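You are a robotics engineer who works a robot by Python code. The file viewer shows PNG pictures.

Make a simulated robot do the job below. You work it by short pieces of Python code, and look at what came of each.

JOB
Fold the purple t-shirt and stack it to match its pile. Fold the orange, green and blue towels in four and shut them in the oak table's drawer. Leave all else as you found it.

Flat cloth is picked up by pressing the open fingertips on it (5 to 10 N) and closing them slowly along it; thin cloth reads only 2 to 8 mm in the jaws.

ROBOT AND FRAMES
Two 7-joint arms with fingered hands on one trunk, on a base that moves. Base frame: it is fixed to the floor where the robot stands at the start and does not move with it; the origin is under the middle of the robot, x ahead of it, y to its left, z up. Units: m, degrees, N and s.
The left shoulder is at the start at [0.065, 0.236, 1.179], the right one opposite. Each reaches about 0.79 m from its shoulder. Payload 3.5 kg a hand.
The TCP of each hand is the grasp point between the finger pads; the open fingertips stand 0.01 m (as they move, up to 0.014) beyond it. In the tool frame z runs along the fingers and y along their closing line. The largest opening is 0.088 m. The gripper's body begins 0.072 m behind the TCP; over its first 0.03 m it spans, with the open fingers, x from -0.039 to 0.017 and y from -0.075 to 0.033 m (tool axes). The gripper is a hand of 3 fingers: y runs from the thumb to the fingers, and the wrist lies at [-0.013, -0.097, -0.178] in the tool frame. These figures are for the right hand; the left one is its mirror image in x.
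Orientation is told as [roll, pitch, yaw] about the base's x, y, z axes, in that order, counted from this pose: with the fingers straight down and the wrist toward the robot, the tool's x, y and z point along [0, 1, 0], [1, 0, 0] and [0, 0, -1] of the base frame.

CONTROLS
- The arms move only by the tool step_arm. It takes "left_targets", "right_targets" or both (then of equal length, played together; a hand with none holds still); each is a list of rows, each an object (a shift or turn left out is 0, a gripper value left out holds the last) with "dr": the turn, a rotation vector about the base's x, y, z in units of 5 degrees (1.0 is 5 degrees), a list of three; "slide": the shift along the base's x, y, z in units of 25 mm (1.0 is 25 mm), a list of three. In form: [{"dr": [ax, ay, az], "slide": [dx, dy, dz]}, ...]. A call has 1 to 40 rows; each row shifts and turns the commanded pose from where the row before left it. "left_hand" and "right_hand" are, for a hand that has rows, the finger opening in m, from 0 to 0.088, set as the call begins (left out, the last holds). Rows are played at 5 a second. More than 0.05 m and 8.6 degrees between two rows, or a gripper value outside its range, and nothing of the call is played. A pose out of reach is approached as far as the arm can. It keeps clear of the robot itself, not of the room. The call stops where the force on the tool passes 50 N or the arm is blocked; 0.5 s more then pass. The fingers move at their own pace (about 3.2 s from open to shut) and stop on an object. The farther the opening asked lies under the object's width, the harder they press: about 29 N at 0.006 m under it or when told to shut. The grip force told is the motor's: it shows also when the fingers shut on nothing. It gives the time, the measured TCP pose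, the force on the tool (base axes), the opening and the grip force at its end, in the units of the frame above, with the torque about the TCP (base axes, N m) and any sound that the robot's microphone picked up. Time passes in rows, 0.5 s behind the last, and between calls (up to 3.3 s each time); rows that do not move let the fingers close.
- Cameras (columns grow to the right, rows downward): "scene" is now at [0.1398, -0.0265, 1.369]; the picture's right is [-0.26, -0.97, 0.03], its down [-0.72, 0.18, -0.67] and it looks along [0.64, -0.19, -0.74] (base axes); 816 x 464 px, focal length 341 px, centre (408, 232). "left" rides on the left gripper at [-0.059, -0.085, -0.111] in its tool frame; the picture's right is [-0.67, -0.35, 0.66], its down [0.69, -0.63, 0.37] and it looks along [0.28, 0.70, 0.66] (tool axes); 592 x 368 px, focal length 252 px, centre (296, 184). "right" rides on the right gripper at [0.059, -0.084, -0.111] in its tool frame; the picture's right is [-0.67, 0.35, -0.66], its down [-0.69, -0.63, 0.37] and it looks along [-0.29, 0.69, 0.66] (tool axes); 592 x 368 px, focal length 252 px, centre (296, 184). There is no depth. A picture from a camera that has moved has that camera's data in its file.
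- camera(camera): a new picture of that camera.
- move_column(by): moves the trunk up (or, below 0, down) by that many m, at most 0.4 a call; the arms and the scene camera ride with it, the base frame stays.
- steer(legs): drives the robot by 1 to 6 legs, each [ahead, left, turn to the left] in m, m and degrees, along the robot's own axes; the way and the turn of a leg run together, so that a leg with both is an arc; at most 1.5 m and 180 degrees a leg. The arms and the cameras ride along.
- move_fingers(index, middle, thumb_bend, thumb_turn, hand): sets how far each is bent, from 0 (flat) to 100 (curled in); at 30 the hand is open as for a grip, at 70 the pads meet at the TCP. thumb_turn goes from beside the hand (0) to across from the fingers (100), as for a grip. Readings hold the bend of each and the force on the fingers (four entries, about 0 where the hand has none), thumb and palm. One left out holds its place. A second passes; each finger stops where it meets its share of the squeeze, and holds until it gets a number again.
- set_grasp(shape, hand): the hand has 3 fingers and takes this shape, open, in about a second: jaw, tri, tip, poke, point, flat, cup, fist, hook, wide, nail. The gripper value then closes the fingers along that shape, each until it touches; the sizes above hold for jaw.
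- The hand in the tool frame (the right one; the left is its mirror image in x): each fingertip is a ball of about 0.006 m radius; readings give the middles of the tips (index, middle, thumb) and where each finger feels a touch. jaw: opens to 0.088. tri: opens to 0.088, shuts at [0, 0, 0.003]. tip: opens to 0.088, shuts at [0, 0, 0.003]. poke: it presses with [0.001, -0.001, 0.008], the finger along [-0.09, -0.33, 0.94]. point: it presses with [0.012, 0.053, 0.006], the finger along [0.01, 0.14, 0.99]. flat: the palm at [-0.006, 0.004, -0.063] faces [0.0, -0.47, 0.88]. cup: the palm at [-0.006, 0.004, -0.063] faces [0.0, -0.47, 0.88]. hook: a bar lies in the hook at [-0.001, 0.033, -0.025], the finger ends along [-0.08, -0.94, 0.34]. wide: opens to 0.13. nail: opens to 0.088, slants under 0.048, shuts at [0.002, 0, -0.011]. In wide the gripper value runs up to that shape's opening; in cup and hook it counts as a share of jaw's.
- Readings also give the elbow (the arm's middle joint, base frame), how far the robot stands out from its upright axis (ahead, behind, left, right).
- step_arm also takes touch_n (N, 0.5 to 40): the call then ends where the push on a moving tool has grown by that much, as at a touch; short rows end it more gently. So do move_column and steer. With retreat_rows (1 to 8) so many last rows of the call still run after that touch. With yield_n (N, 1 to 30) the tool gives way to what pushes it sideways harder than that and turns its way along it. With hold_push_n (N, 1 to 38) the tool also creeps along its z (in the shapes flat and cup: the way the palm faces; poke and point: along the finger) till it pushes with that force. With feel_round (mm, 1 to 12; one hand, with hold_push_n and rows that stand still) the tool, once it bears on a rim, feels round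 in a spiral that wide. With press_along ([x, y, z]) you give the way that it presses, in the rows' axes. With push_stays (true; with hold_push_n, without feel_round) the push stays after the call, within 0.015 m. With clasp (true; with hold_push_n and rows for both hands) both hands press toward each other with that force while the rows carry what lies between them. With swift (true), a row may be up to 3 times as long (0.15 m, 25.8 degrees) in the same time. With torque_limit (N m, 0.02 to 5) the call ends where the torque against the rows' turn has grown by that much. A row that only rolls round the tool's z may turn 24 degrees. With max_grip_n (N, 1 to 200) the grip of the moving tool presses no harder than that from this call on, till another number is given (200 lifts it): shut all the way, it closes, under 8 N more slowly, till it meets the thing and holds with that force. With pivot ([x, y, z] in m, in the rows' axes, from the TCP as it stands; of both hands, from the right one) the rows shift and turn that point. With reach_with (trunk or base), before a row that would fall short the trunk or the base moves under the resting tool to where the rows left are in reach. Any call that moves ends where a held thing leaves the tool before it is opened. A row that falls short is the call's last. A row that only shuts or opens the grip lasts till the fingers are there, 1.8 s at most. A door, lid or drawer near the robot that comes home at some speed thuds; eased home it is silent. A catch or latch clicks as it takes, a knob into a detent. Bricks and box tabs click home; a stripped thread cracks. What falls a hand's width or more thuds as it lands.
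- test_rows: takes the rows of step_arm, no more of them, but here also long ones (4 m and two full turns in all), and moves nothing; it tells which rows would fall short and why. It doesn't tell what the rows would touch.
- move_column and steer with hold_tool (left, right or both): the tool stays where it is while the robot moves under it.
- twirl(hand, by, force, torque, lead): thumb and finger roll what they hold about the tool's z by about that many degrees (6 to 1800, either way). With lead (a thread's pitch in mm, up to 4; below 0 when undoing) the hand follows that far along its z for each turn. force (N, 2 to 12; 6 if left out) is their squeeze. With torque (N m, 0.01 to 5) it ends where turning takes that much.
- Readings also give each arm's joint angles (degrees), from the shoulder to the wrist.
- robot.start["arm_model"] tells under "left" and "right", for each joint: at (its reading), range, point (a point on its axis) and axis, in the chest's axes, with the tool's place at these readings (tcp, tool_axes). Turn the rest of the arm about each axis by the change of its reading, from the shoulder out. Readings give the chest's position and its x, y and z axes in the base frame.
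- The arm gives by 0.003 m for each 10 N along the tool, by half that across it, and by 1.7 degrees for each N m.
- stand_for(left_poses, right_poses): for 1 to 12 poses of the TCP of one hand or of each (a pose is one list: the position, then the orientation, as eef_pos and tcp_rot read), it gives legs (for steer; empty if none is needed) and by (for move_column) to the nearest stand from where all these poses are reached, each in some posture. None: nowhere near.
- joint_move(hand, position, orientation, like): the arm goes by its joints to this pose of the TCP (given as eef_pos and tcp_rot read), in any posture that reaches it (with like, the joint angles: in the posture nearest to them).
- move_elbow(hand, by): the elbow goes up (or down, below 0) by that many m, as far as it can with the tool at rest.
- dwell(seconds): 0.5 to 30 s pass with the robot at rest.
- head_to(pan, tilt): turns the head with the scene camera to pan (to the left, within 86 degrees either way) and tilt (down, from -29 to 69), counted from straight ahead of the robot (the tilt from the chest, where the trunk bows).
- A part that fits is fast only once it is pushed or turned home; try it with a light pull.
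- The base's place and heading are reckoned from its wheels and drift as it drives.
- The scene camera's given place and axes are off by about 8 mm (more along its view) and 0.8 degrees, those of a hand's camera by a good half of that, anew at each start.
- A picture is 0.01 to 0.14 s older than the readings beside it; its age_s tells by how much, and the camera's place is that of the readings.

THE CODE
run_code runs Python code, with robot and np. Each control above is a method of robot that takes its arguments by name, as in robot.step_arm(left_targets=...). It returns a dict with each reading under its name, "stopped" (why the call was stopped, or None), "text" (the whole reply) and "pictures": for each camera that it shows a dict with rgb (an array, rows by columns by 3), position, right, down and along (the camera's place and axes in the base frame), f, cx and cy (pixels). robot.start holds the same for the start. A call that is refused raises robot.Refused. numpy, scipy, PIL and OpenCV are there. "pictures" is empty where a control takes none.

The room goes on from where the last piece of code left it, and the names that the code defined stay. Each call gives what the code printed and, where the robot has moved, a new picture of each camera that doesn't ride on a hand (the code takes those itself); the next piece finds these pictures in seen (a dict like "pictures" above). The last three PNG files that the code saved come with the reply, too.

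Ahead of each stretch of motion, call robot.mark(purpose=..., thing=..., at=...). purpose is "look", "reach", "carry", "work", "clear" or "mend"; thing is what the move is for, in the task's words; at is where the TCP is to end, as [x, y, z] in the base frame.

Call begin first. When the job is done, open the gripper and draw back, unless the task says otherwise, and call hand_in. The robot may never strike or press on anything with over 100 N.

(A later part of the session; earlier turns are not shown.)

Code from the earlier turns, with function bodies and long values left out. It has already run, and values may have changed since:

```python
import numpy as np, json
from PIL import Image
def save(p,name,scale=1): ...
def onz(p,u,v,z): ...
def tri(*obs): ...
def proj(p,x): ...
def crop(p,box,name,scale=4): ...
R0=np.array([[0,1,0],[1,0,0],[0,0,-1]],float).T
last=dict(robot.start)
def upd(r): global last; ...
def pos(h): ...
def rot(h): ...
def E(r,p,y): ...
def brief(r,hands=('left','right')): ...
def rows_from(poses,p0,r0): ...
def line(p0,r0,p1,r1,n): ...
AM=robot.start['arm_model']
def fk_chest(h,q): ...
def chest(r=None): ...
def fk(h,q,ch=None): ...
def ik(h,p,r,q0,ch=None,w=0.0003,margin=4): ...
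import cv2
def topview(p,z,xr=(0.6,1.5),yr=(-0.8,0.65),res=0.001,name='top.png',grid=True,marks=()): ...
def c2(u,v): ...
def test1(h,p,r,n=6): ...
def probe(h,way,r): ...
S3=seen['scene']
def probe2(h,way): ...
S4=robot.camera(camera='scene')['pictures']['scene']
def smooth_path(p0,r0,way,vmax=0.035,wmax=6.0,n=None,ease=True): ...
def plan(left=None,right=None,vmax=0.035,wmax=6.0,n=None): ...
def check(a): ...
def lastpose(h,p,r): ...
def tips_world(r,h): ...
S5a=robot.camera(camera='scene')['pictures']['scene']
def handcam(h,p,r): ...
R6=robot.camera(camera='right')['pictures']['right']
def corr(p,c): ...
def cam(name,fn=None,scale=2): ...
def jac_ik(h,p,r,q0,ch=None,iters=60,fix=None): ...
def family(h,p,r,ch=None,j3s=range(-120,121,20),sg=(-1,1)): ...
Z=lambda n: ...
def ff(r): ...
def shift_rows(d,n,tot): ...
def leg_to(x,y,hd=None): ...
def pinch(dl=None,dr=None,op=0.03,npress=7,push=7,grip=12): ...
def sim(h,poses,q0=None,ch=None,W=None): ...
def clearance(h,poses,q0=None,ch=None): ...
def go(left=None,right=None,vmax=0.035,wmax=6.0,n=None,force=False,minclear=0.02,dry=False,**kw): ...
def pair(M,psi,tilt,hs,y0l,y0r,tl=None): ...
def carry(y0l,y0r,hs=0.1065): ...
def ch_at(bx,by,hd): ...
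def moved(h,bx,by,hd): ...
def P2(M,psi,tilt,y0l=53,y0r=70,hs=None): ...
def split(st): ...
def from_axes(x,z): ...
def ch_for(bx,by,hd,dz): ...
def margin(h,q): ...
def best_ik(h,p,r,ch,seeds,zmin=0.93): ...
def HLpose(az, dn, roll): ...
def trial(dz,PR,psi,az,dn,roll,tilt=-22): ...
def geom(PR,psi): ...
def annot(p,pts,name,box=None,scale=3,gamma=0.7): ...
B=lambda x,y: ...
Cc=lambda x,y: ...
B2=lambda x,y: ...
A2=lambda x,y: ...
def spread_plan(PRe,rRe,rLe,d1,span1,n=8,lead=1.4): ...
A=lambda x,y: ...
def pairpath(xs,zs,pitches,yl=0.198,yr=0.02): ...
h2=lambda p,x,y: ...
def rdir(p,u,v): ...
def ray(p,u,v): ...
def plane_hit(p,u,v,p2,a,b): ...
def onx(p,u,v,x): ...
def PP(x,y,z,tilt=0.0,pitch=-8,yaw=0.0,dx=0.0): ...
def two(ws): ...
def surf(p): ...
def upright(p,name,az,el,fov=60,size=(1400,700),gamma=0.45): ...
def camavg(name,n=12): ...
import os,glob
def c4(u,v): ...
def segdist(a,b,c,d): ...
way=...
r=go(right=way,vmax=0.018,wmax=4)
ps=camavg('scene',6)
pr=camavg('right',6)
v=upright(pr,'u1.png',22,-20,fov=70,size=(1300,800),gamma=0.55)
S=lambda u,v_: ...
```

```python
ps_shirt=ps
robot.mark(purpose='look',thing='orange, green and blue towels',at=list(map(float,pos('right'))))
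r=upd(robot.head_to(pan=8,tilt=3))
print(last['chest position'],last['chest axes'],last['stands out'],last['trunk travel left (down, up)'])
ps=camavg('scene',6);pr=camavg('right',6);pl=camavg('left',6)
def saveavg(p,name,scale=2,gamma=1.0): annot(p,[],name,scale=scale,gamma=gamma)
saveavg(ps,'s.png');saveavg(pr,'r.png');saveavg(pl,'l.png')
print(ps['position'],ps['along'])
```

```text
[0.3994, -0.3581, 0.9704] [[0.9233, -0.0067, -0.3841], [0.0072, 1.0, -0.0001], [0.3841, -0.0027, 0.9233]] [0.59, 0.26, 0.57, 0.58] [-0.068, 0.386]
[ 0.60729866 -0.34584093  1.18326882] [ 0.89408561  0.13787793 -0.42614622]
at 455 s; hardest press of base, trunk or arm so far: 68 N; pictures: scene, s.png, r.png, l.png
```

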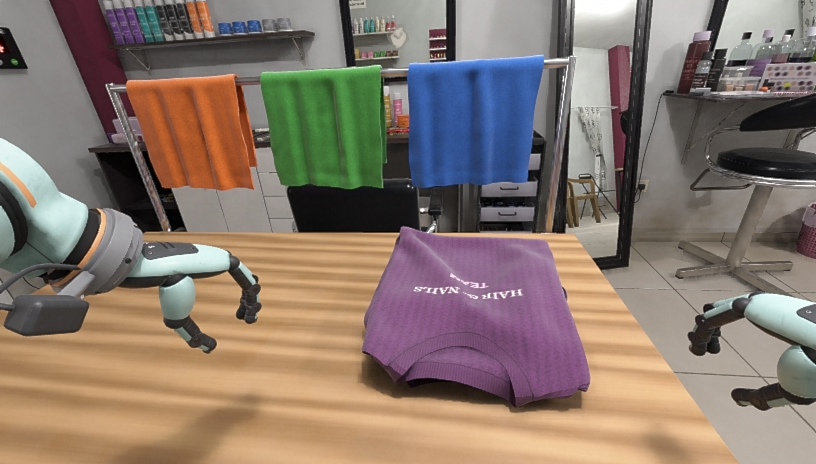

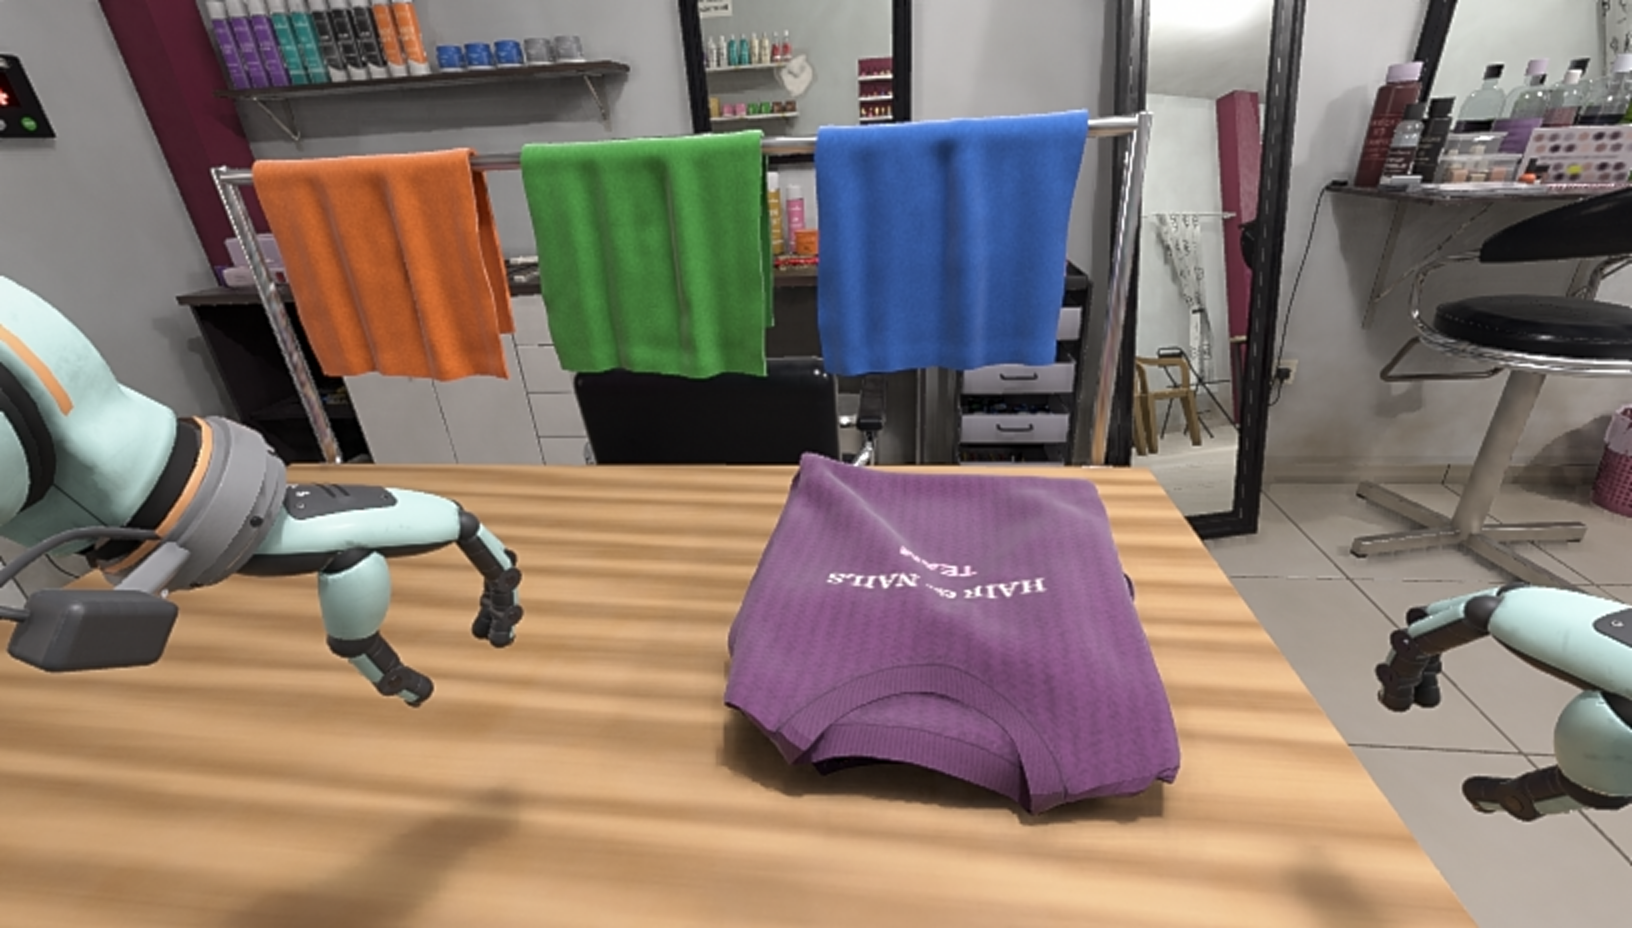

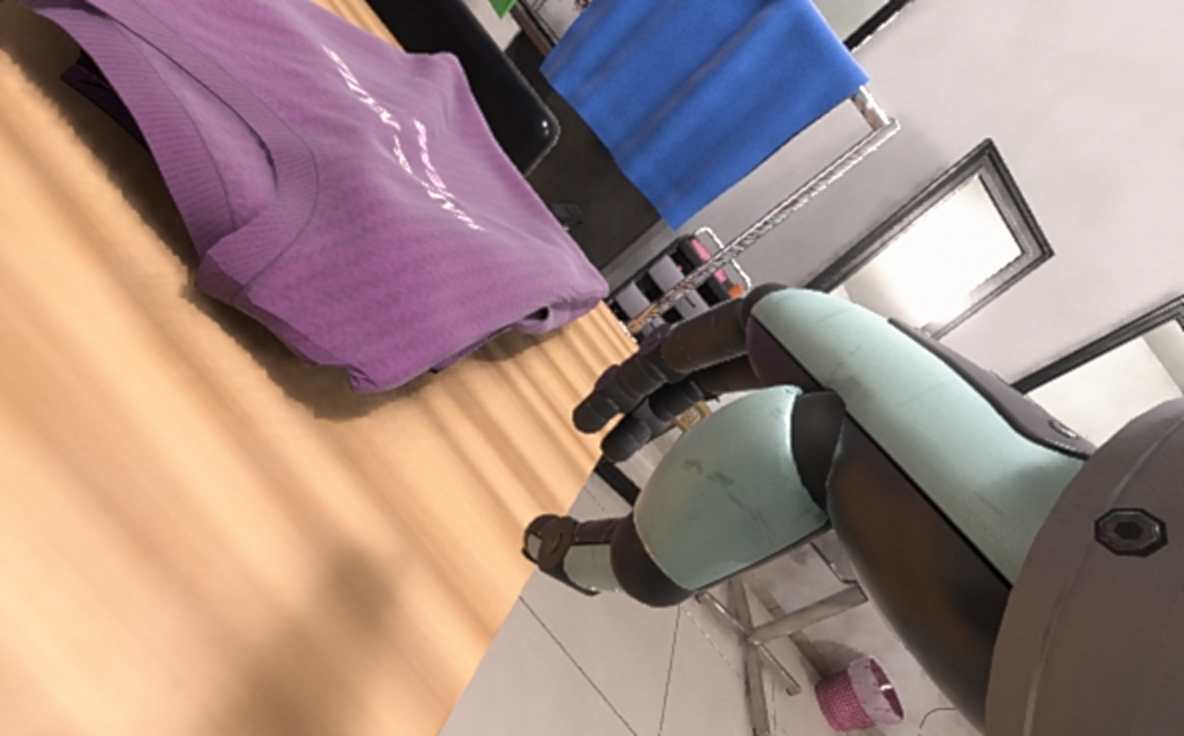

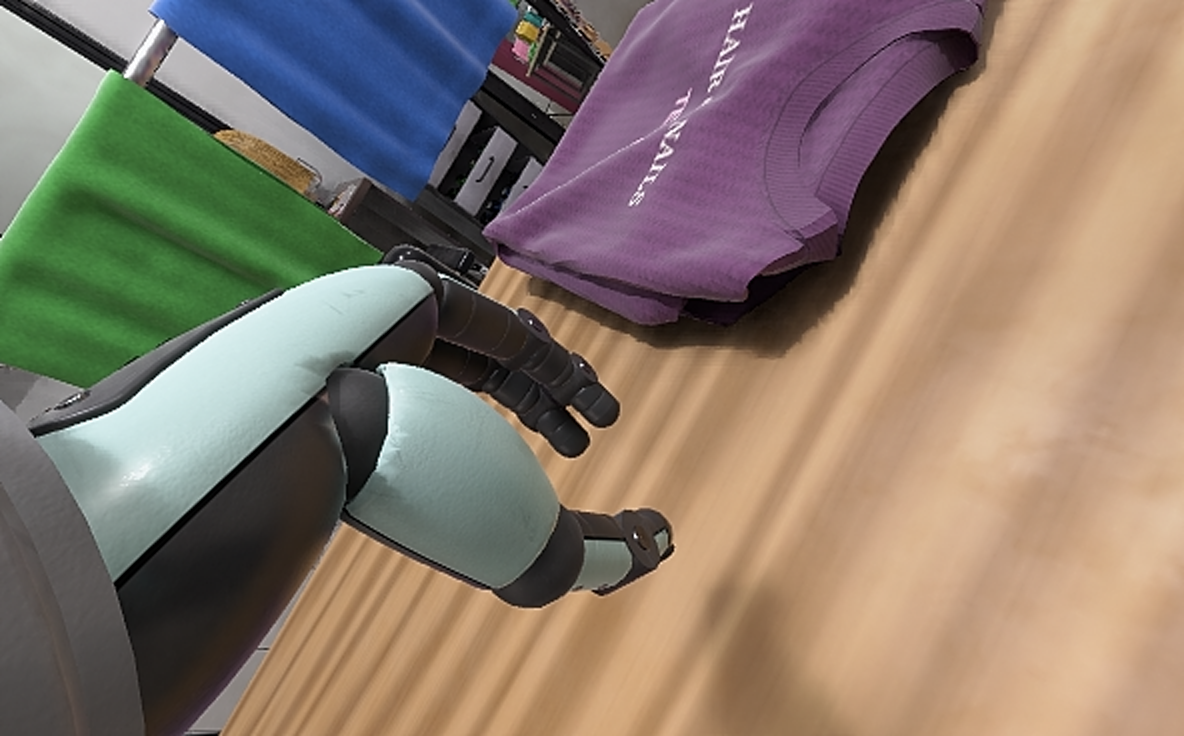

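```python
print('blue BL',tri(h2(ps,826,375),h2(pr,540,69),h2(pl,417,202)))
print('blue BR',tri(h2(ps,1054,362),h2(pr,675,230)))
print('blue TR',tri(h2(ps,1087,111),h2(pr,868,80)))
print('blue TL',tri(h2(ps,819,128),h2(pl,150,8)))
print('green TR',tri(h2(ps,761,131),h2(pl,110,70)))
print('green BR',tri(h2(ps,767,376),h2(pr,503,20)))
print('post top',tri(h2(ps,1146,114),h2(pr,898,124)))
print('post foot',tri(h2(ps,1097,465),h2(pr,630,335)))
for nm,uv in [('green BL',(562,371)),('green BR',(767,376)),('green back',(772,326)),('or BR',(508,378)),('or BL',(324,374)),('or back',(513,333)),('or TL',(255,162)),('or TR',(470,149)),('gr TL',(523,146)),('lpost',(335,463)),('table FR',(1150,468))]:
    print(nm,[onx(*h2(ps,*uv),x).round(3) for x in (1.40,1.43)])
print('far edge',[onz(*h2(ps,*uv),0.802).round(3) for uv in ((300,463),(700,465),(1150,468))])
for h in ('left','right'):
    pp,Rm,pts,axs=fk(h,np.array(last[h+'_joint angles']),None);print(h,np.round(pts,3).tolist())
    print(AM[h]['range'])
```

```text
blue BL (array([ 1.4084, -0.2424,  0.9241]), [0.0014, 0.0022, 0.001])
blue BR (array([ 1.407 , -0.5104,  0.9357]), [0.0004, 0.0004])
blue TR (array([ 1.4179, -0.5206,  1.1964]), [0.0007, 0.0007])
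blue TL (array([ 1.404 , -0.2473,  1.1968]), [0.0004, 0.0004])
green TR (array([ 1.4152, -0.1821,  1.1982]), [0.0012, 0.0012])
green BR (array([ 1.4036, -0.1694,  0.9262]), [0.0021, 0.0021])
post top (array([ 1.4123, -0.5781,  1.1916]), [0.0011, 0.0011])
post foot (array([ 1.4346, -0.5825,  0.7909]), [0.0011, 0.0011])
green BL [array([1.4  , 0.098, 0.935]), array([1.43 , 0.115, 0.926])]
green BR [array([ 1.4  , -0.169,  0.925]), array([ 1.43 , -0.162,  0.916])]
green back [array([ 1.4  , -0.18 ,  0.988]), array([ 1.43 , -0.174,  0.98 ])]
or BR [array([1.4  , 0.175, 0.927]), array([1.43 , 0.195, 0.917])]
or BL [array([1.4  , 0.441, 0.936]), array([1.43 , 0.471, 0.926])]
or back [array([1.4  , 0.153, 0.986]), array([1.43 , 0.172, 0.979])]
or TL [array([1.4  , 0.427, 1.198]), array([1.43 , 0.456, 1.198])]
or TR [array([1.4  , 0.15 , 1.197]), array([1.43 , 0.169, 1.198])]
gr TL [array([1.4  , 0.086, 1.197]), array([1.43 , 0.102, 1.197])]
lpost [array([1.4  , 0.477, 0.802]), array([1.43 , 0.508, 0.788])]
table FR [array([ 1.4  , -0.634,  0.803]), array([ 1.43 , -0.645,  0.788])]
far edge [array([1.4  , 0.534, 0.802]), array([ 1.402, -0.067,  0.802]), array([ 1.402, -0.635,  0.802])]
left [[0.435, -0.183, 0.957], [0.463, -0.123, 0.971], [0.486, -0.039, 0.994], [0.565, 0.148, 1.058], [0.638, 0.094, 1.089], [0.752, -0.058, 1.131], [0.785, -0.074, 1.09]]
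[[-66.0, 170.0], [-23.0, 147.0], [-147.0, 147.0], [2.0, 144.0], [-164.0, 164.0], [-164.0, 164.0], [-172.0, 172.0]]
right [[0.433, -0.529, 0.957], [0.459, -0.588, 0.978], [0.477, -0.672, 1.004], [0.545, -0.862, 1.071], [0.615, -0.797, 1.077], [0.714, -0.63, 1.067], [0.759, -0.618, 1.037]]
[[-66.0, 170.0], [-23.0, 147.0], [-147.0, 147.0], [2.0, 144.0], [-164.0, 164.0], [-164.0, 164.0], [-172.0, 172.0]]
at 455 s; hardest press of base, trunk or arm so far: 68 N; pictures: none, as the robot has not moved
```

View /tmp

```text
4.0K	/tmp
```

```python
print(os.getcwd())
names=['S','S1','S2','L2','S3','S4','S5a','S5','L5','R5','R6','S6','Lc','Rc','Sc','Sa','La','Ra','S_low','ps_far','pl_far','pr_far','ps2','pl2','pr2']
ims=[]
for n in names:
    p=globals()[n]
    if not isinstance(p,dict): continue
    im=cv2.resize(np.asarray(p['rgb']).astype(np.uint8),(320,190));im=im.copy();cv2.putText(im,n,(3,16),0,0.6,(255,255,0),2);ims.append(im)
while len(ims)%5: ims.append(np.zeros_like(ims[0]))
Image.fromarray(np.vstack([np.hstack(ims[i:i+5]) for i in range(0,len(ims),5)])).save('m.png')
ims=[]
for n in ['c3.png','c2.png','top2.png','l0.png','c1.png','b.png','c.png','a.png']:
    im=cv2.resize(np.asarray(Image.open(n).convert('RGB')),(400,260)).copy();cv2.putText(im,n,(3,16),0,0.6,(255,255,0),2);ims.append(im)
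Image.fromarray(np.vstack([np.hstack(ims[i:i+4]) for i in range(0,8,4)])).save('m2.png')
```

```text
/workdir/runs/start0
at 455 s; hardest press of base, trunk or arm so far: 68 N; pictures: m.png, m2.png
```

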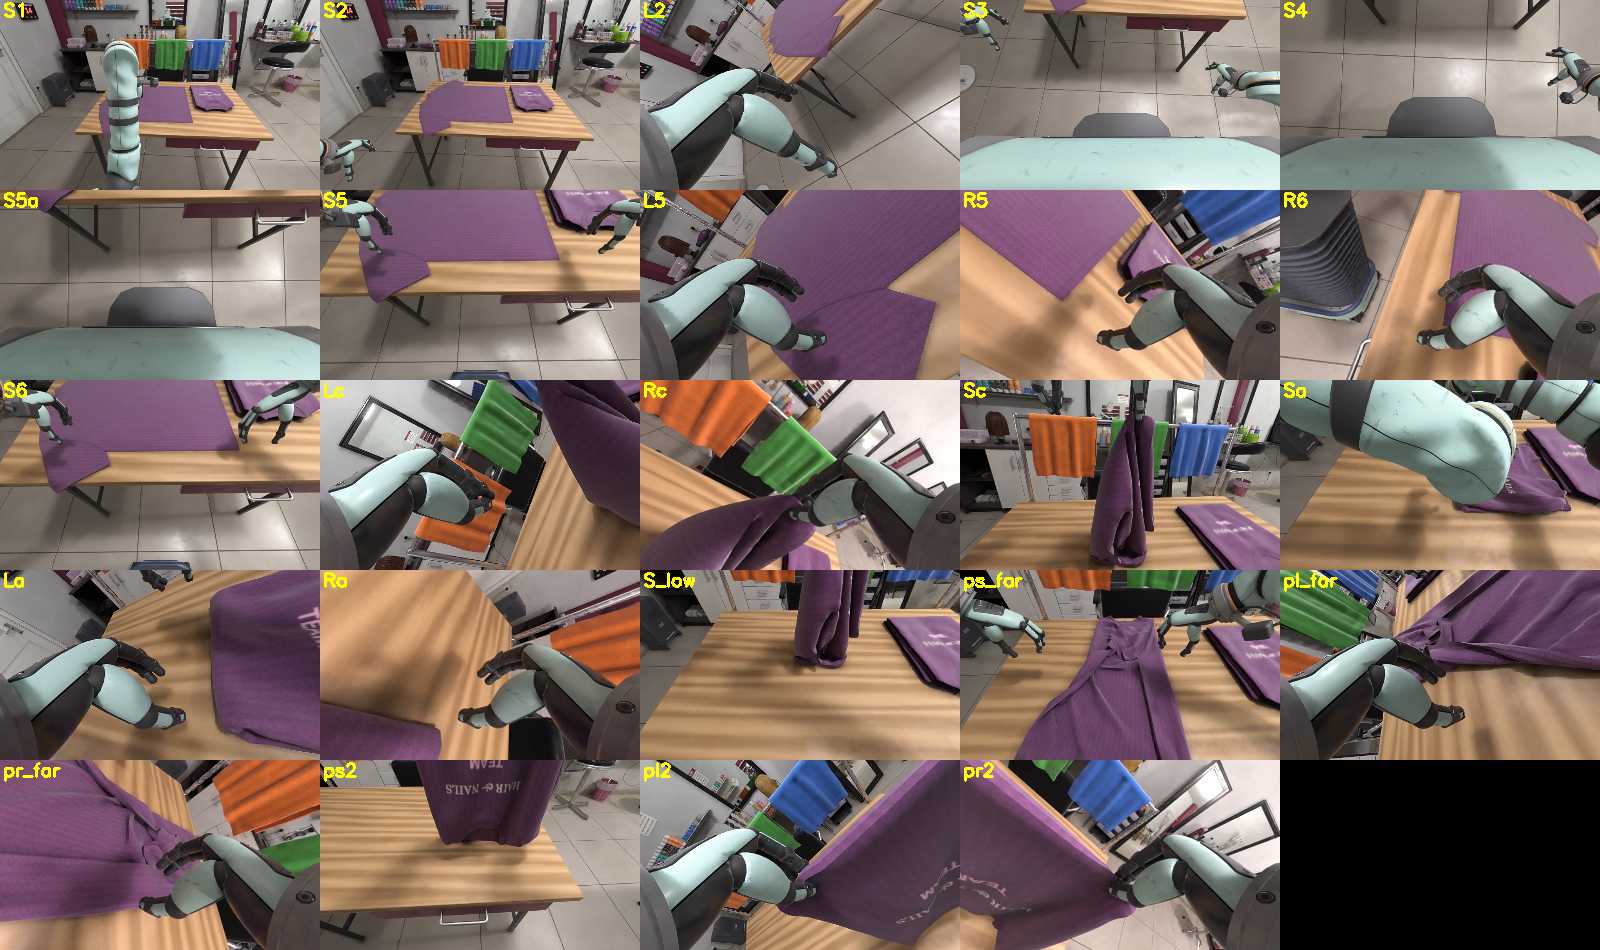

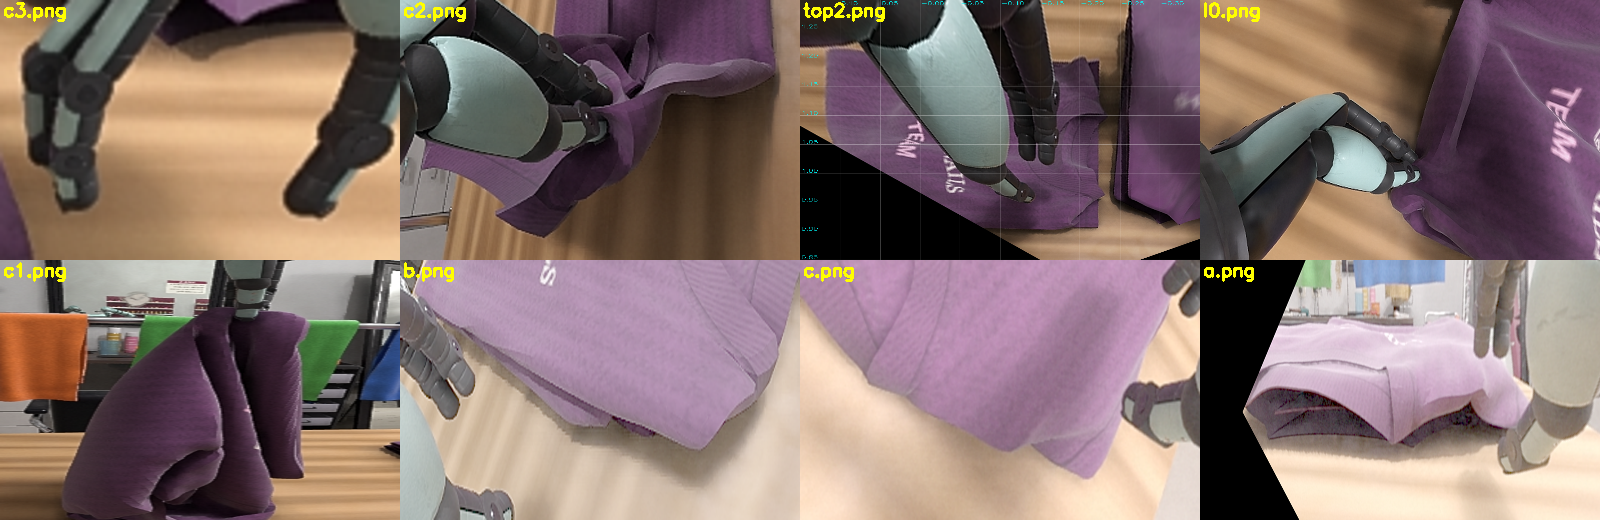

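```python
for n in ('S3','S4','S5a','R6'):
    p=globals()[n];print(n,np.round(p['position'],3),np.round(p['along'],3))
annot(S5a,[],'a.png',box=(200,180,620,400),scale=3,gamma=0.6)
annot(R6,[],'b.png',box=(0,0,300,368),scale=3,gamma=0.5)
annot(S4,[],'c.png',box=(200,180,620,400),scale=3,gamma=0.6)
```

```text
S3 [0.11  0.    1.339] [ 0.3   -0.001 -0.954]
S4 [ 0.234 -0.     1.101] [ 0.026 -0.001 -1.   ]
S5a [0.508 0.048 1.101] [ 0.024 -0.002 -1.   ]
R6 [ 0.736 -0.254  1.021] [ 0.202  0.459 -0.865]
at 455 s; hardest press of base, trunk or arm so far: 68 N; pictures: a.png, b.png, c.png
```

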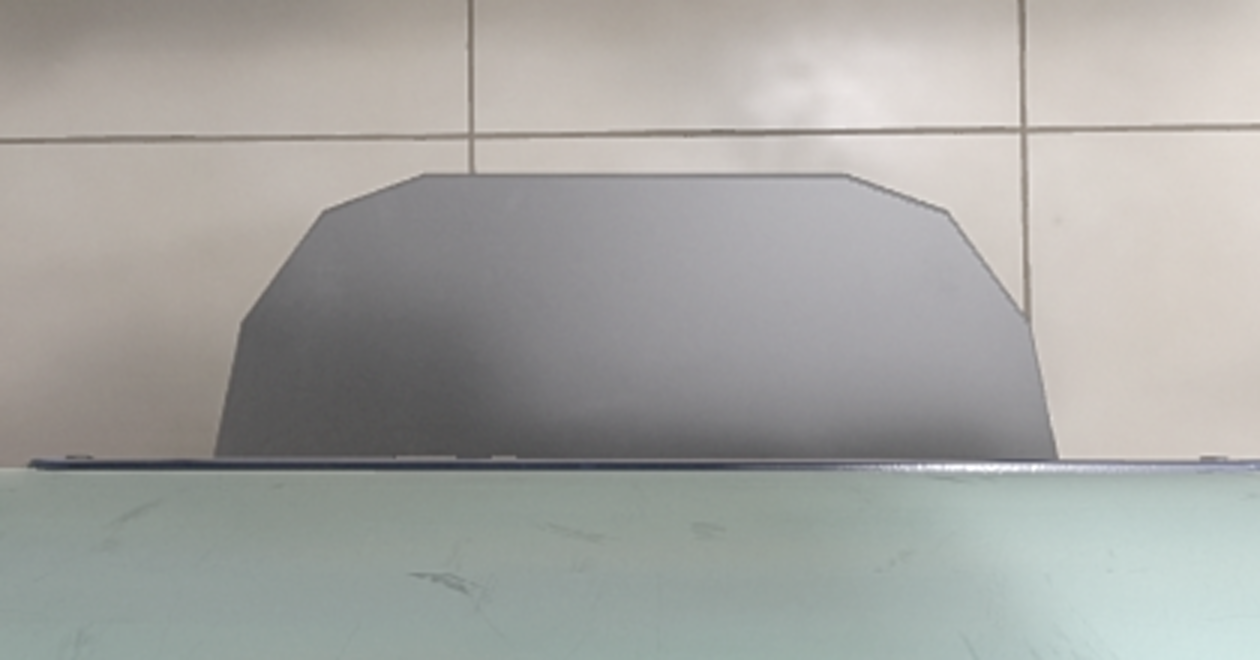

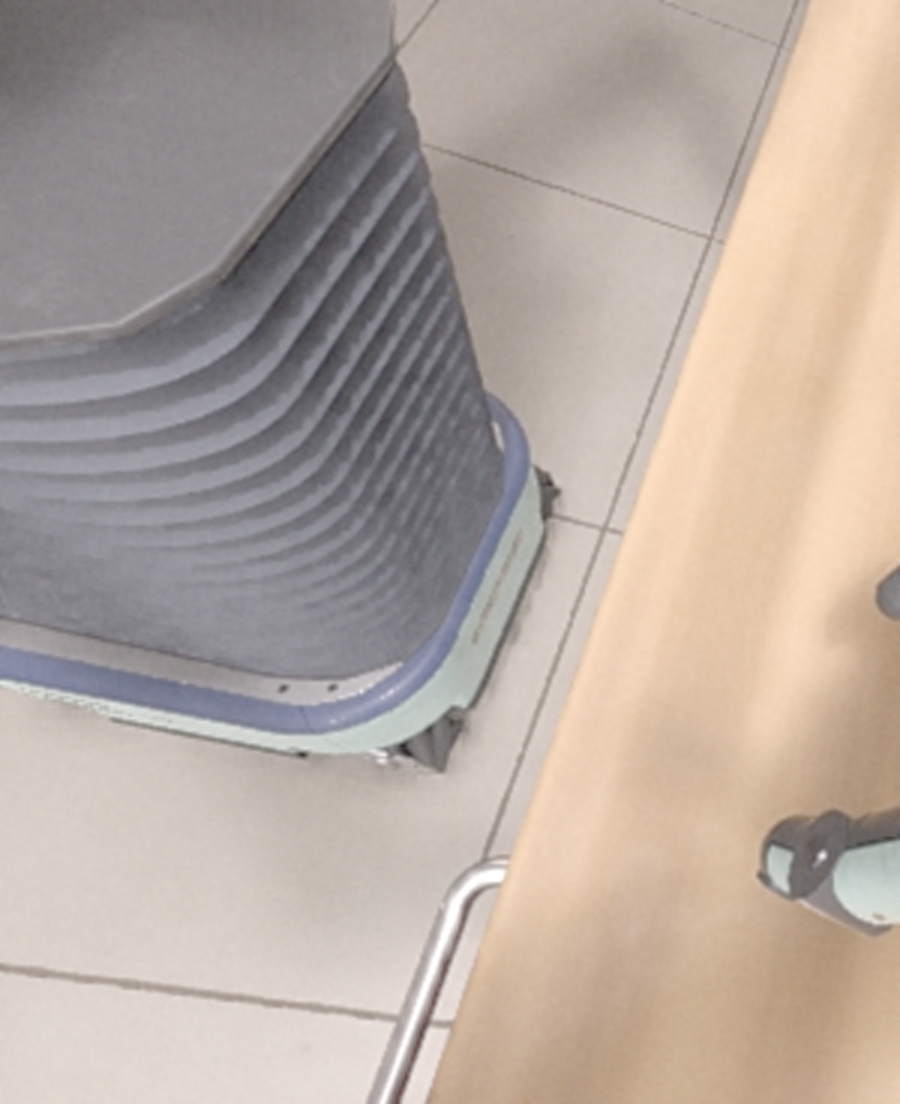

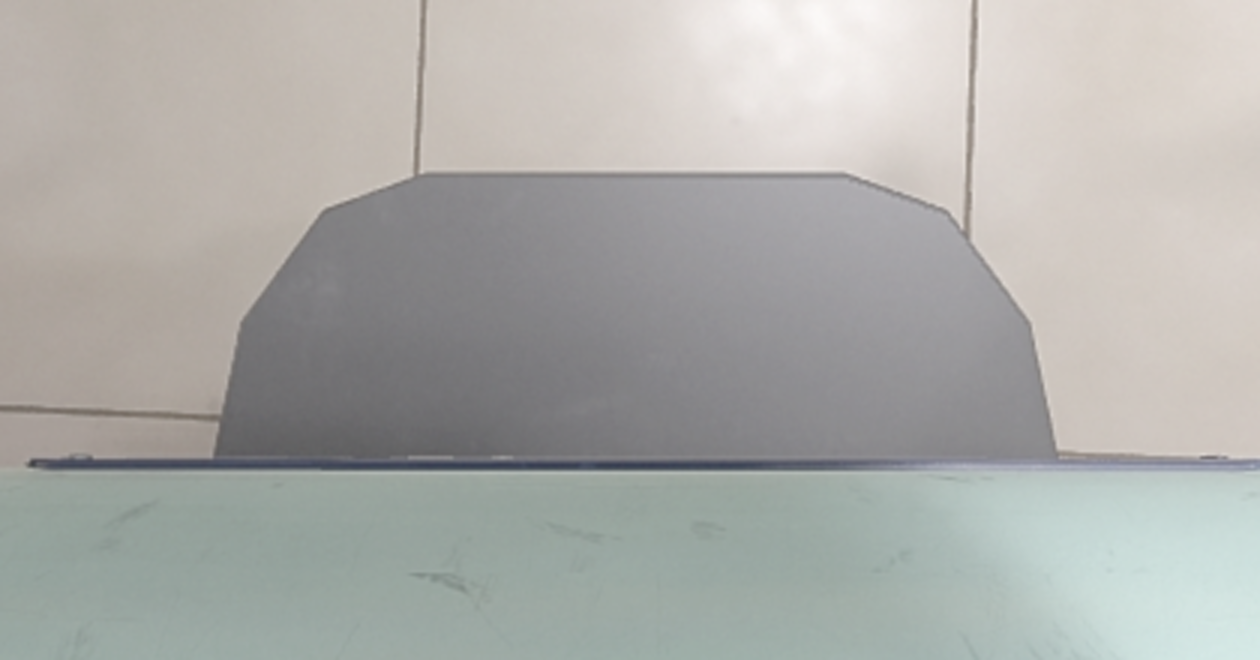

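```python
pts=[(217,457),(242,323),(325,211),(425,175),(847,175),(947,211),(1029,323),(1056,457)]
PL=np.array([onz(S4,200+u/3,180+v_/3,0.72) for u,v_ in pts]);print(PL.round(3))
for uv in ((397,58),(218,280),(120,332)): print(onz(R6,uv[0]/3,uv[1]/3,0.72).round(3))
for uv in ((505,860),(460,880),(440,930),(385,1100)): print('handle',onz(R6,uv[0]/3,uv[1]/3,0.715).round(3))
# arm max wrist reach
for h in ('right',):
    best=0
    rng=np.random.default_rng(0);lo,hi=np.array(AM[h]['range']).T
    ch=ch_for(0,0,0,0)
    from scipy.optimize import minimize
    for ytar in (-0.236,-0.1,0.0,-0.4):
        def f(q4):
            q=np.r_[q4,0,0,0];w=fk(h,q,ch)[2][5];return -w[0]+50*(w[1]-ytar)**2+50*(w[2]-0.97)**2
        o=minimize(f,[110,20,-80,20],bounds=list(zip(lo[:4],hi[:4])));print(ytar,o.x.round(0),fk(h,np.r_[o.x,0,0,0],ch)[2][[1,2,3,5]].round(3).tolist())
```

```text
[[ 0.132  0.15   0.72 ]
 [ 0.182  0.141  0.72 ]
 [ 0.223  0.111  0.72 ]
 [ 0.236  0.074  0.72 ]
 [ 0.236 -0.083  0.72 ]
 [ 0.223 -0.121  0.72 ]
 [ 0.181 -0.151  0.72 ]
 [ 0.132 -0.16   0.72 ]]
[0.518 0.124 0.72 ]
[ 0.51  -0.039  0.72 ]
[ 0.492 -0.074  0.72 ]
handle [ 0.686 -0.241  0.715]
handle [ 0.674 -0.249  0.715]
handle [ 0.673 -0.264  0.715]
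handle [ 0.674 -0.31   0.715]
-0.236 [110.  30. -80.  11.] [[0.152, -0.23, 0.972], [0.242, -0.24, 0.972], [0.455, -0.233, 0.971], [0.742, -0.236, 0.97]]
-0.1 [114.  17. -80.  11.] [[0.152, -0.23, 0.973], [0.242, -0.219, 0.973], [0.448, -0.164, 0.971], [0.728, -0.102, 0.97]]
0.0 [117.   7. -78.  11.] [[0.152, -0.23, 0.974], [0.239, -0.203, 0.974], [0.432, -0.114, 0.972], [0.697, -0.004, 0.97]]
-0.4 [106.  45. -80.  11.] [[0.152, -0.231, 0.97], [0.236, -0.264, 0.971], [0.442, -0.316, 0.97], [0.718, -0.397, 0.97]]
at 455 s; hardest press of base, trunk or arm so far: 68 N; pictures: none, as the robot has not moved
```

```python
PILE_Z=0.88
def bite(h,az,dn=8,pitch=0):
    s=1 if h=='right' else -1
    return E(0,pitch,0)*HLpose(s*az,dn,-s*90)
def frame(Rr): 
    M=Rr.as_matrix()@R0;return dict(x=M[:,0].round(2),y=M[:,1].round(2),z=M[:,2].round(2))
print(frame(bite('right',50)),frame(bite('left',50)))
for dz,bx in ((-0.04,0.468),(-0.05,0.485)):
  ch=ch_for(bx,-0.376,0,dz);d=np.array([bx-0.307,-0.02,dz])
  for az in (45,55):
    for h,s in (('right',1),('left',-1)):
        tgt=np.array([1.405,-0.376-s*0.112,0.947])
        way=[(np.array([1.2,-0.376-s*0.2,0.97]),bite(h,az-10,15)),(tgt,bite(h,az,5))]
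        pz=smooth_path(pos(h)+d,rot(h),way,0.02,5)
        m,who,o=clearance(h,pz,None,ch)
        print(dz,bx,az,h,'clr',round(m,3),who,'err',round(o[-1][3],4),'maxerr',round(max(x[3] for x in o),4),o[-1][0].round(0),'elb',o[-1][1].round(3),'wr',o[-1][2].round(3))
# drawer geometry from the last downward view
for nm,uv,z in (('drawer BL',(114,418),0.678),('drawer BR',(566,393),0.678),('handle L',(279,434),0.711),('handle R',(403,427),0.711),('handle mid',(340,433),0.711),('edge L',(0,405),0.775),('edge R',(650,377),0.775)):
    print(nm,onz(ps_shirt,*uv,z).round(3))
```

```text
{'x': array([0.09, 0.11, 0.99]), 'y': array([ 0.77, -0.64,  0.  ]), 'z': array([ 0.64,  0.76, -0.14])} {'x': array([-0.09,  0.11, -0.99]), 'y': array([0.77, 0.64, 0.  ]), 'z': array([ 0.64, -0.76, -0.14])}
-0.04 0.468 45 right clr 0.018 (34, np.float64(1.0)) err 0.0001 maxerr 0.0001 [110.  34. -57.  35.  28. -23. 146.] elb [ 0.939 -0.634  0.919] wr [ 1.21  -0.546  0.95 ]
-0.04 0.468 45 left clr 0.018 (37, np.float64(1.0)) err 0.0001 maxerr 0.0002 [111.  34. -58.  34.  28. -22. 147.] elb [ 0.939 -0.118  0.92 ] wr [ 1.21  -0.207  0.95 ]
-0.04 0.468 55 right clr 0.088 (31, np.float64(0.0)) err 0.0002 maxerr 0.0002 [ 124.   32. -119.   22.   53.    8.  163.] elb [ 0.938 -0.612  0.957] wr [ 1.223 -0.578  0.95 ]
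-0.04 0.468 55 left clr 0.053 (31, np.float64(0.0)) err 0.0017 maxerr 0.0017 [ 125.   32. -125.   24.   73.    8.  148.] elb [ 0.937 -0.137  0.962] wr [ 1.221 -0.175  0.949]
-0.05 0.485 45 right clr 0.018 (34, np.float64(1.0)) err 0.0001 maxerr 0.0002 [107.  39. -51.  50.  27. -33. 149.] elb [ 0.955 -0.665  0.895] wr [ 1.21  -0.546  0.95 ]
-0.05 0.485 45 left clr 0.013 (31, np.float64(0.0)) err 0.0001 maxerr 0.0002 [108.  39. -52.  49.  26. -33. 149.] elb [ 0.955 -0.086  0.896] wr [ 1.21  -0.207  0.95 ]
-0.05 0.485 55 right clr 0.075 (32, np.float64(0.0)) err 0.0001 maxerr 0.0002 [118.  44. -84.  43.  44.  -9. 148.] elb [ 0.952 -0.672  0.943] wr [ 1.223 -0.578  0.95 ]
-0.05 0.485 55 left clr 0.045 (32, np.float64(0.0)) err 0.0001 maxerr 0.0002 [115.  43. -73.  43.  52. -13. 133.] elb [ 0.953 -0.078  0.929] wr [ 1.223 -0.174  0.95 ]
drawer BL [ 0.717 -0.014  0.678]
drawer BR [ 0.721 -0.584  0.678]
handle L [ 0.683 -0.229  0.711]
handle R [ 0.684 -0.368  0.711]
handle mid [ 0.681 -0.297  0.711]
edge L [0.708 0.032 0.775]
edge R [ 0.707 -0.635  0.775]
at 455 s; hardest press of base, trunk or arm so far: 68 N; pictures: none, as the robot has not moved
```

```python
annot(S3,[],'a.png',box=(200,200,620,400),scale=3,gamma=0.6)
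print(robot.start['chest position'],robot.start['trunk travel left (down, up)'])
for dz in (0,0.1,0.17,0.18,0.2):
    pts=[[0.236,0.074,0.72+dz],[0.236,-0.083,0.72+dz],[0.182,0.141,0.72+dz],[0.181,-0.151,0.72+dz]]
    print(dz,[np.round((np.array(proj(S3,np.array(p))[:2])-[200,200])*3) for p in pts])
```

```text
[0.0073, -0.0021, 1.1711] [-0.247, 0.207]
0 [array([503., 203.]), array([759., 202.]), array([388., 292.]), array([876., 293.])]
0.1 [array([481., 164.]), array([783., 164.]), array([344., 269.]), array([923., 270.])]
0.17 [array([461., 128.]), array([806., 128.]), array([302., 247.]), array([967., 248.])]
0.18 [array([457., 122.]), array([809., 121.]), array([296., 243.]), array([975., 244.])]
0.2 [array([450., 109.]), array([817., 109.]), array([281., 235.]), array([991., 236.])]
at 455 s; hardest press of base, trunk or arm so far: 68 N; pictures: a.png
```

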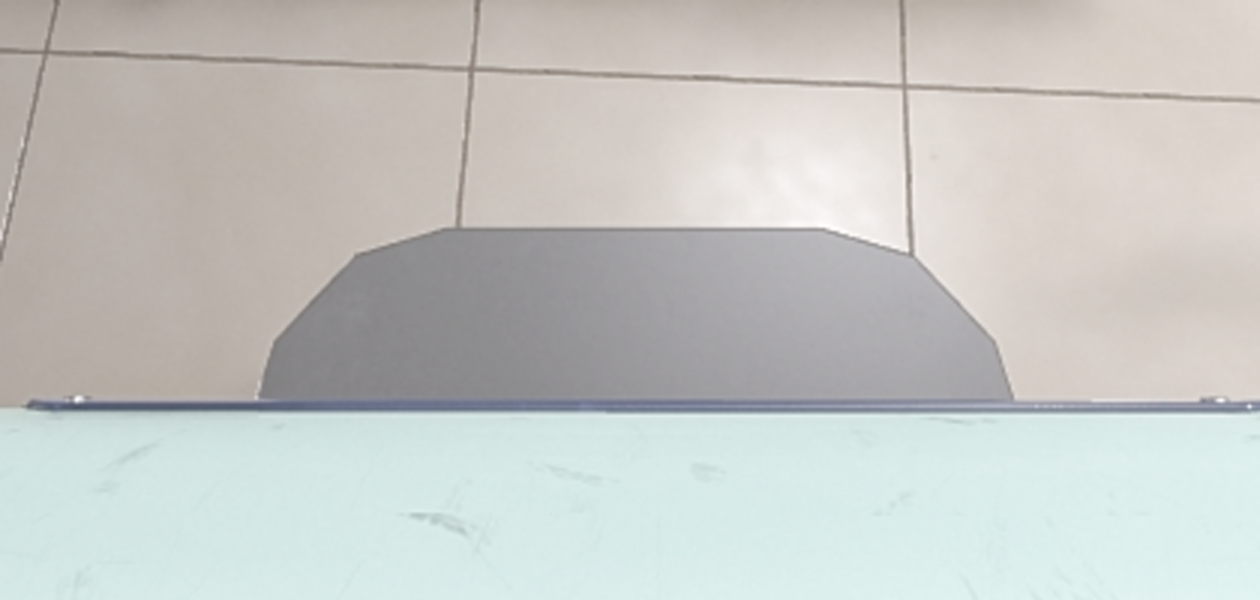

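```python
robot.mark(purpose='reach',thing='blue towel',at=[1.02,-0.60,0.88])
r=upd(robot.move_column(by=-0.052));brief(r,['left','right']);print(r['trunk travel left (down, up)'],r['stands out'])
if r['chest position'][2]<0.915:
    r=upd(robot.steer(legs=[leg_to(0.466,-0.376,0.0)]));brief(r,['left','right']);print(r['text'][:300])
ps=camavg('scene',4);saveavg(ps,'s.png')
```

```text
t=455.8 stopped=None base=[0.3072, -0.3556, -0.5] chest=[0.4283, -0.3583, 0.9057]
  left p=[0.848, -0.1196, 0.911] r=[0.2, -5.3, -25.1] F=[-1.8, -1.0, 0.8] w=0.0307 gf=0.1 q=[94.0, 101.3, -29.7, 124.7, 122.9, -86.0, 57.4] elb=[0.584, 0.151, 0.977]
  right p=[0.8576, -0.5805, 0.8801] r=[0.2, -20.2, 14.8] F=[2.3, -0.5, -1.2] w=0.0311 gf=0.1 q=[91.7, 105.6, -37.2, 139.5, 89.4, -68.7, 79.5] elb=[0.558, -0.874, 0.982]
[-0.016, 0.438] [0.59, 0.26, 0.58, 0.58]
t=457.6 stopped=None base=[0.4699, -0.375, -0.1] chest=[0.5866, -0.3766, 0.9048]
  left p=[1.005, -0.1344, 0.9071] r=[0.0, -5.0, -24.5] F=[-2.1, 1.4, -0.2] w=0.0307 gf=0.1 q=[93.9, 101.1, -29.9, 124.6, 122.7, -86.1, 57.4] elb=[0.737, 0.134, 0.975]
  right p=[1.0189, -0.5949, 0.877] r=[0.3, -19.9, 15.3] F=[0.6, -0.2, 0.3] w=0.0311 gf=0.0 q=[91.7, 105.4, -37.4, 139.3, 89.3, -68.7, 79.4] elb=[0.72, -0.891, 0.981]
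time_s: 457.6
left_eef_pos: [1.005, -0.1344, 0.9071]
left_tcp_rot: [0.0, -5.0, -24.5]
left_ft_force: [-2.1, 1.4, -0.2]
left_wrist_torque: [0.03, -0.21, 0.06]
left_grip_width: 0.0307
left_finger_force: 0.1
left_shape: jaw
left_bend: [56.0, 57.0, 56.0, 100.0]
left_finger forces: [0.1, 0.1, 0.0, 0.0, 0
at 458 s; hardest press of base, trunk or arm so far: 68 N; pictures: scene, s.png
```

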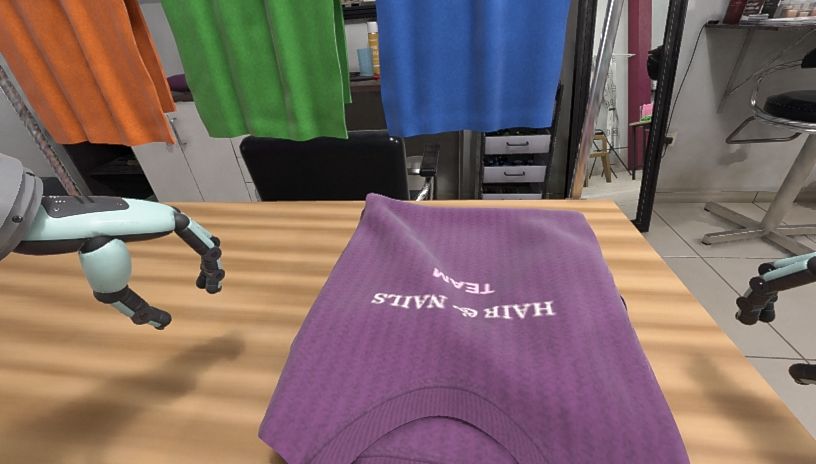

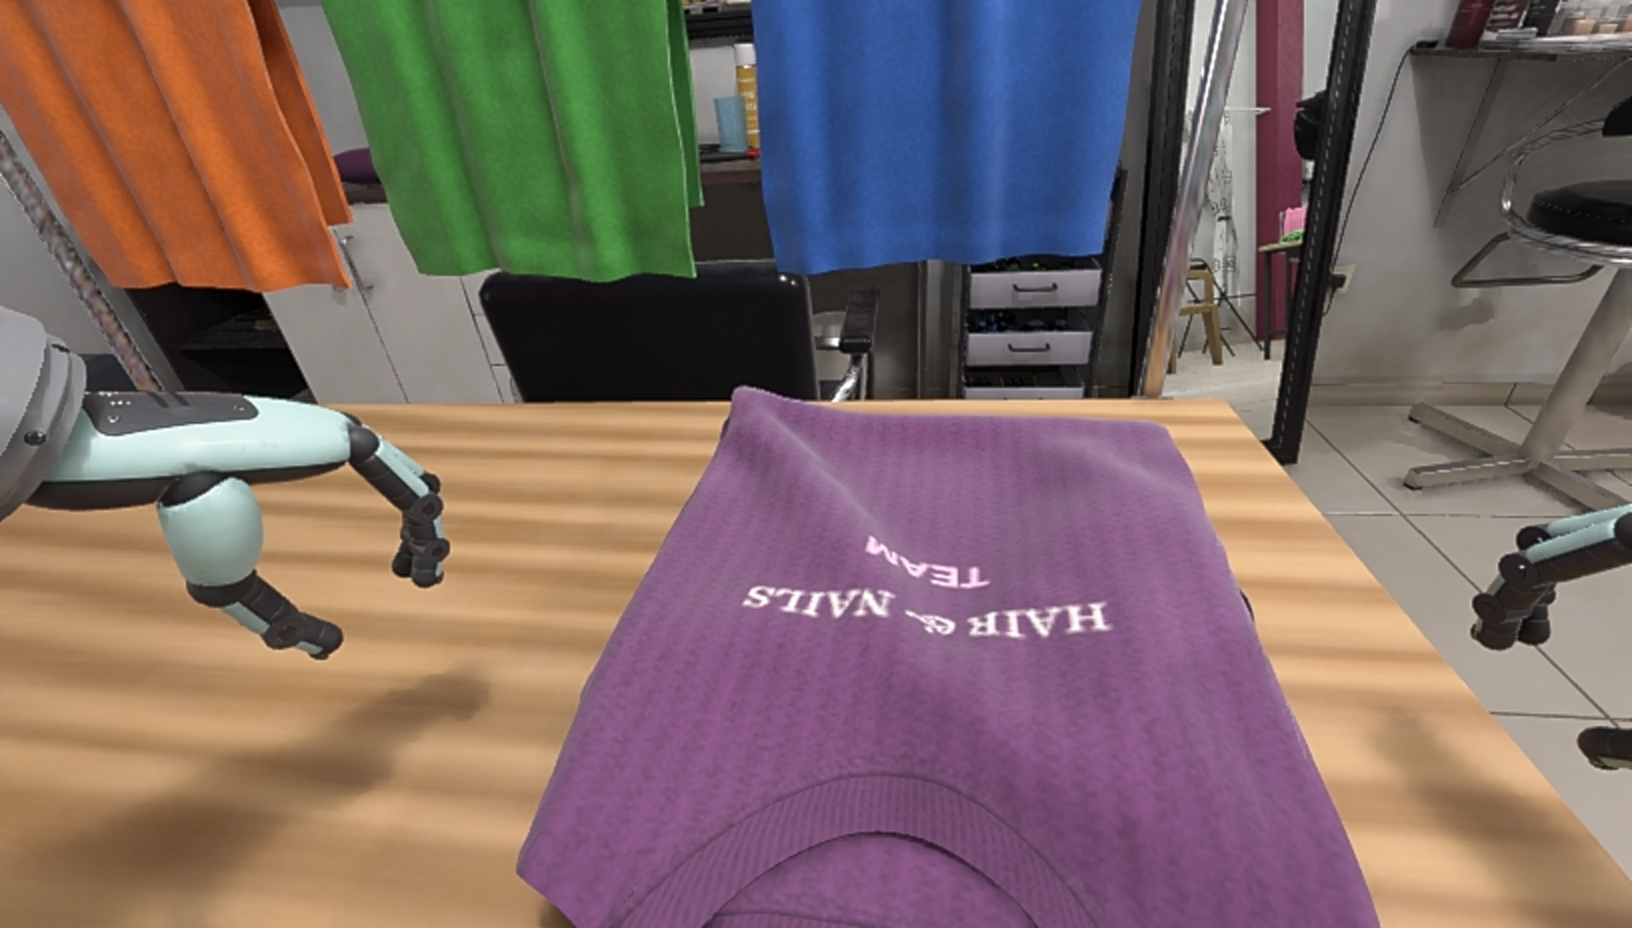

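```python
print('far right',onz(*h2(ps,1166,426),0.865).round(3),'far left',onz(*h2(ps,742,387),0.885).round(3))
print('far edge',[onz(*h2(ps,*uv),0.802).round(3) for uv in ((350,404),(700,402),(1226,400))])
for nm,uv in [('BL',(780,274)),('BR',(1101,251))]: print(nm,onx(*h2(ps,*uv),1.408).round(3))
Rp=E(0,-5,5)
way=[(np.array([1.12,-0.56,0.915]),E(0,-12,10)),(np.array([1.195,-0.50,0.90]),Rp),(np.array([1.203,-0.496,0.868]),Rp)]
go(right=way,vmax=0.025,dry=True)
pz=smooth_path(pos('right'),rot('right'),way,0.025,6);o=sim('right',pz)
for q,e,w,err in o[::3]: print(q.round(0),e.round(3),w.round(3))
```

```text
far right [ 1.235 -0.524  0.865] far left [ 1.256 -0.236  0.885]
far edge [array([1.396, 0.235, 0.802]), array([ 1.398, -0.151,  0.802]), array([ 1.399, -0.632,  0.802])]
BL [ 1.408 -0.241  0.923]
BR [ 1.408 -0.51   0.933]
clear right 0.102 (12, np.float64(0.2)) end q [ 114.   55.  -54.   85.   91. -100.   79.] elbow [ 0.924 -0.728  0.936] maxerr 0.0002
rows 13 ok True
[ 93. 101. -38. 136.  91. -73.  78.] [ 0.743 -0.885  0.972] [ 0.891 -0.644  1.021]
[103.  86. -41. 122.  97. -90.  79.] [ 0.815 -0.854  0.954] [ 0.947 -0.62   1.054]
[ 111.   72.  -48.  105.   98. -100.   80.] [ 0.874 -0.803  0.953] [ 1.013 -0.581  1.072]
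[ 117.   57.  -53.   87.   97. -104.   80.] [ 0.918 -0.736  0.955] [ 1.077 -0.528  1.072]
[ 114.   55.  -54.   85.   91. -100.   79.] [ 0.924 -0.728  0.936] [ 1.093 -0.518  1.037]
at 458 s; hardest press of base, trunk or arm so far: 68 N; pictures: scene
```

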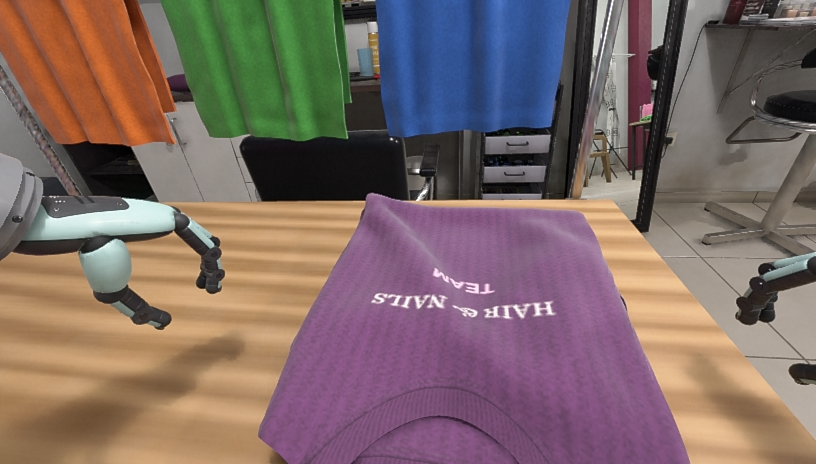

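```python
robot.mark(purpose='mend',thing='purple t-shirt',at=[1.203,-0.496,0.866])
way[-1]=(np.array([1.203,-0.496,0.864]),Rp)
r=go(right=way,vmax=0.025)
r=pinch(dr=np.array([0.004,0,0]),op=0.03,npress=6,push=5,grip=15)
ps=camavg('scene',3);pr=camavg('right',4)
v=upright(pr,'u1.png',-15,-45,fov=70,size=(1200,800),gamma=0.6)
```

```text
t=460.6 stopped=None base=[0.4697, -0.375, -0.1] chest=[0.5863, -0.376, 0.905]
  right p=[1.2023, -0.4956, 0.8651] r=[-0.3, -5.2, 5.2] F=[0.3, 1.5, 1.9] w=0.0311 gf=0.0 q=[114.0, 54.7, -54.5, 85.9, 91.1, -99.9, 79.7] elb=[0.92, -0.73, 0.937]
t=462.1 stopped=None base=[0.4697, -0.375, -0.1] chest=[0.5859, -0.3759, 0.905]
  right p=[1.2022, -0.4958, 0.8609] r=[-0.3, -5.2, 5.1] F=[0.1, 0.9, 3.1] w=0.0307 gf=0.0 q=[113.5, 54.7, -54.5, 86.2, 90.6, -99.5, 79.7] elb=[0.92, -0.731, 0.935]
t=465.6 stopped=None base=[0.4697, -0.375, -0.1] chest=[0.5851, -0.3759, 0.9052]
  right p=[1.2058, -0.4954, 0.8581] r=[-0.2, -5.2, 5.2] F=[-1.4, 0.7, 5.3] w=0.0 gf=15.5 q=[113.1, 54.2, -54.5, 85.1, 89.8, -98.7, 78.9] elb=[0.921, -0.729, 0.932]
   tips right [[0.0062, -0.0004, 0.0031], [-0.0085, 0.0017, 0.0045], [-0.0017, -0.0082, 0.0044]]
at 466 s; hardest press of base, trunk or arm so far: 68 N; pictures: scene, u1.png
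```

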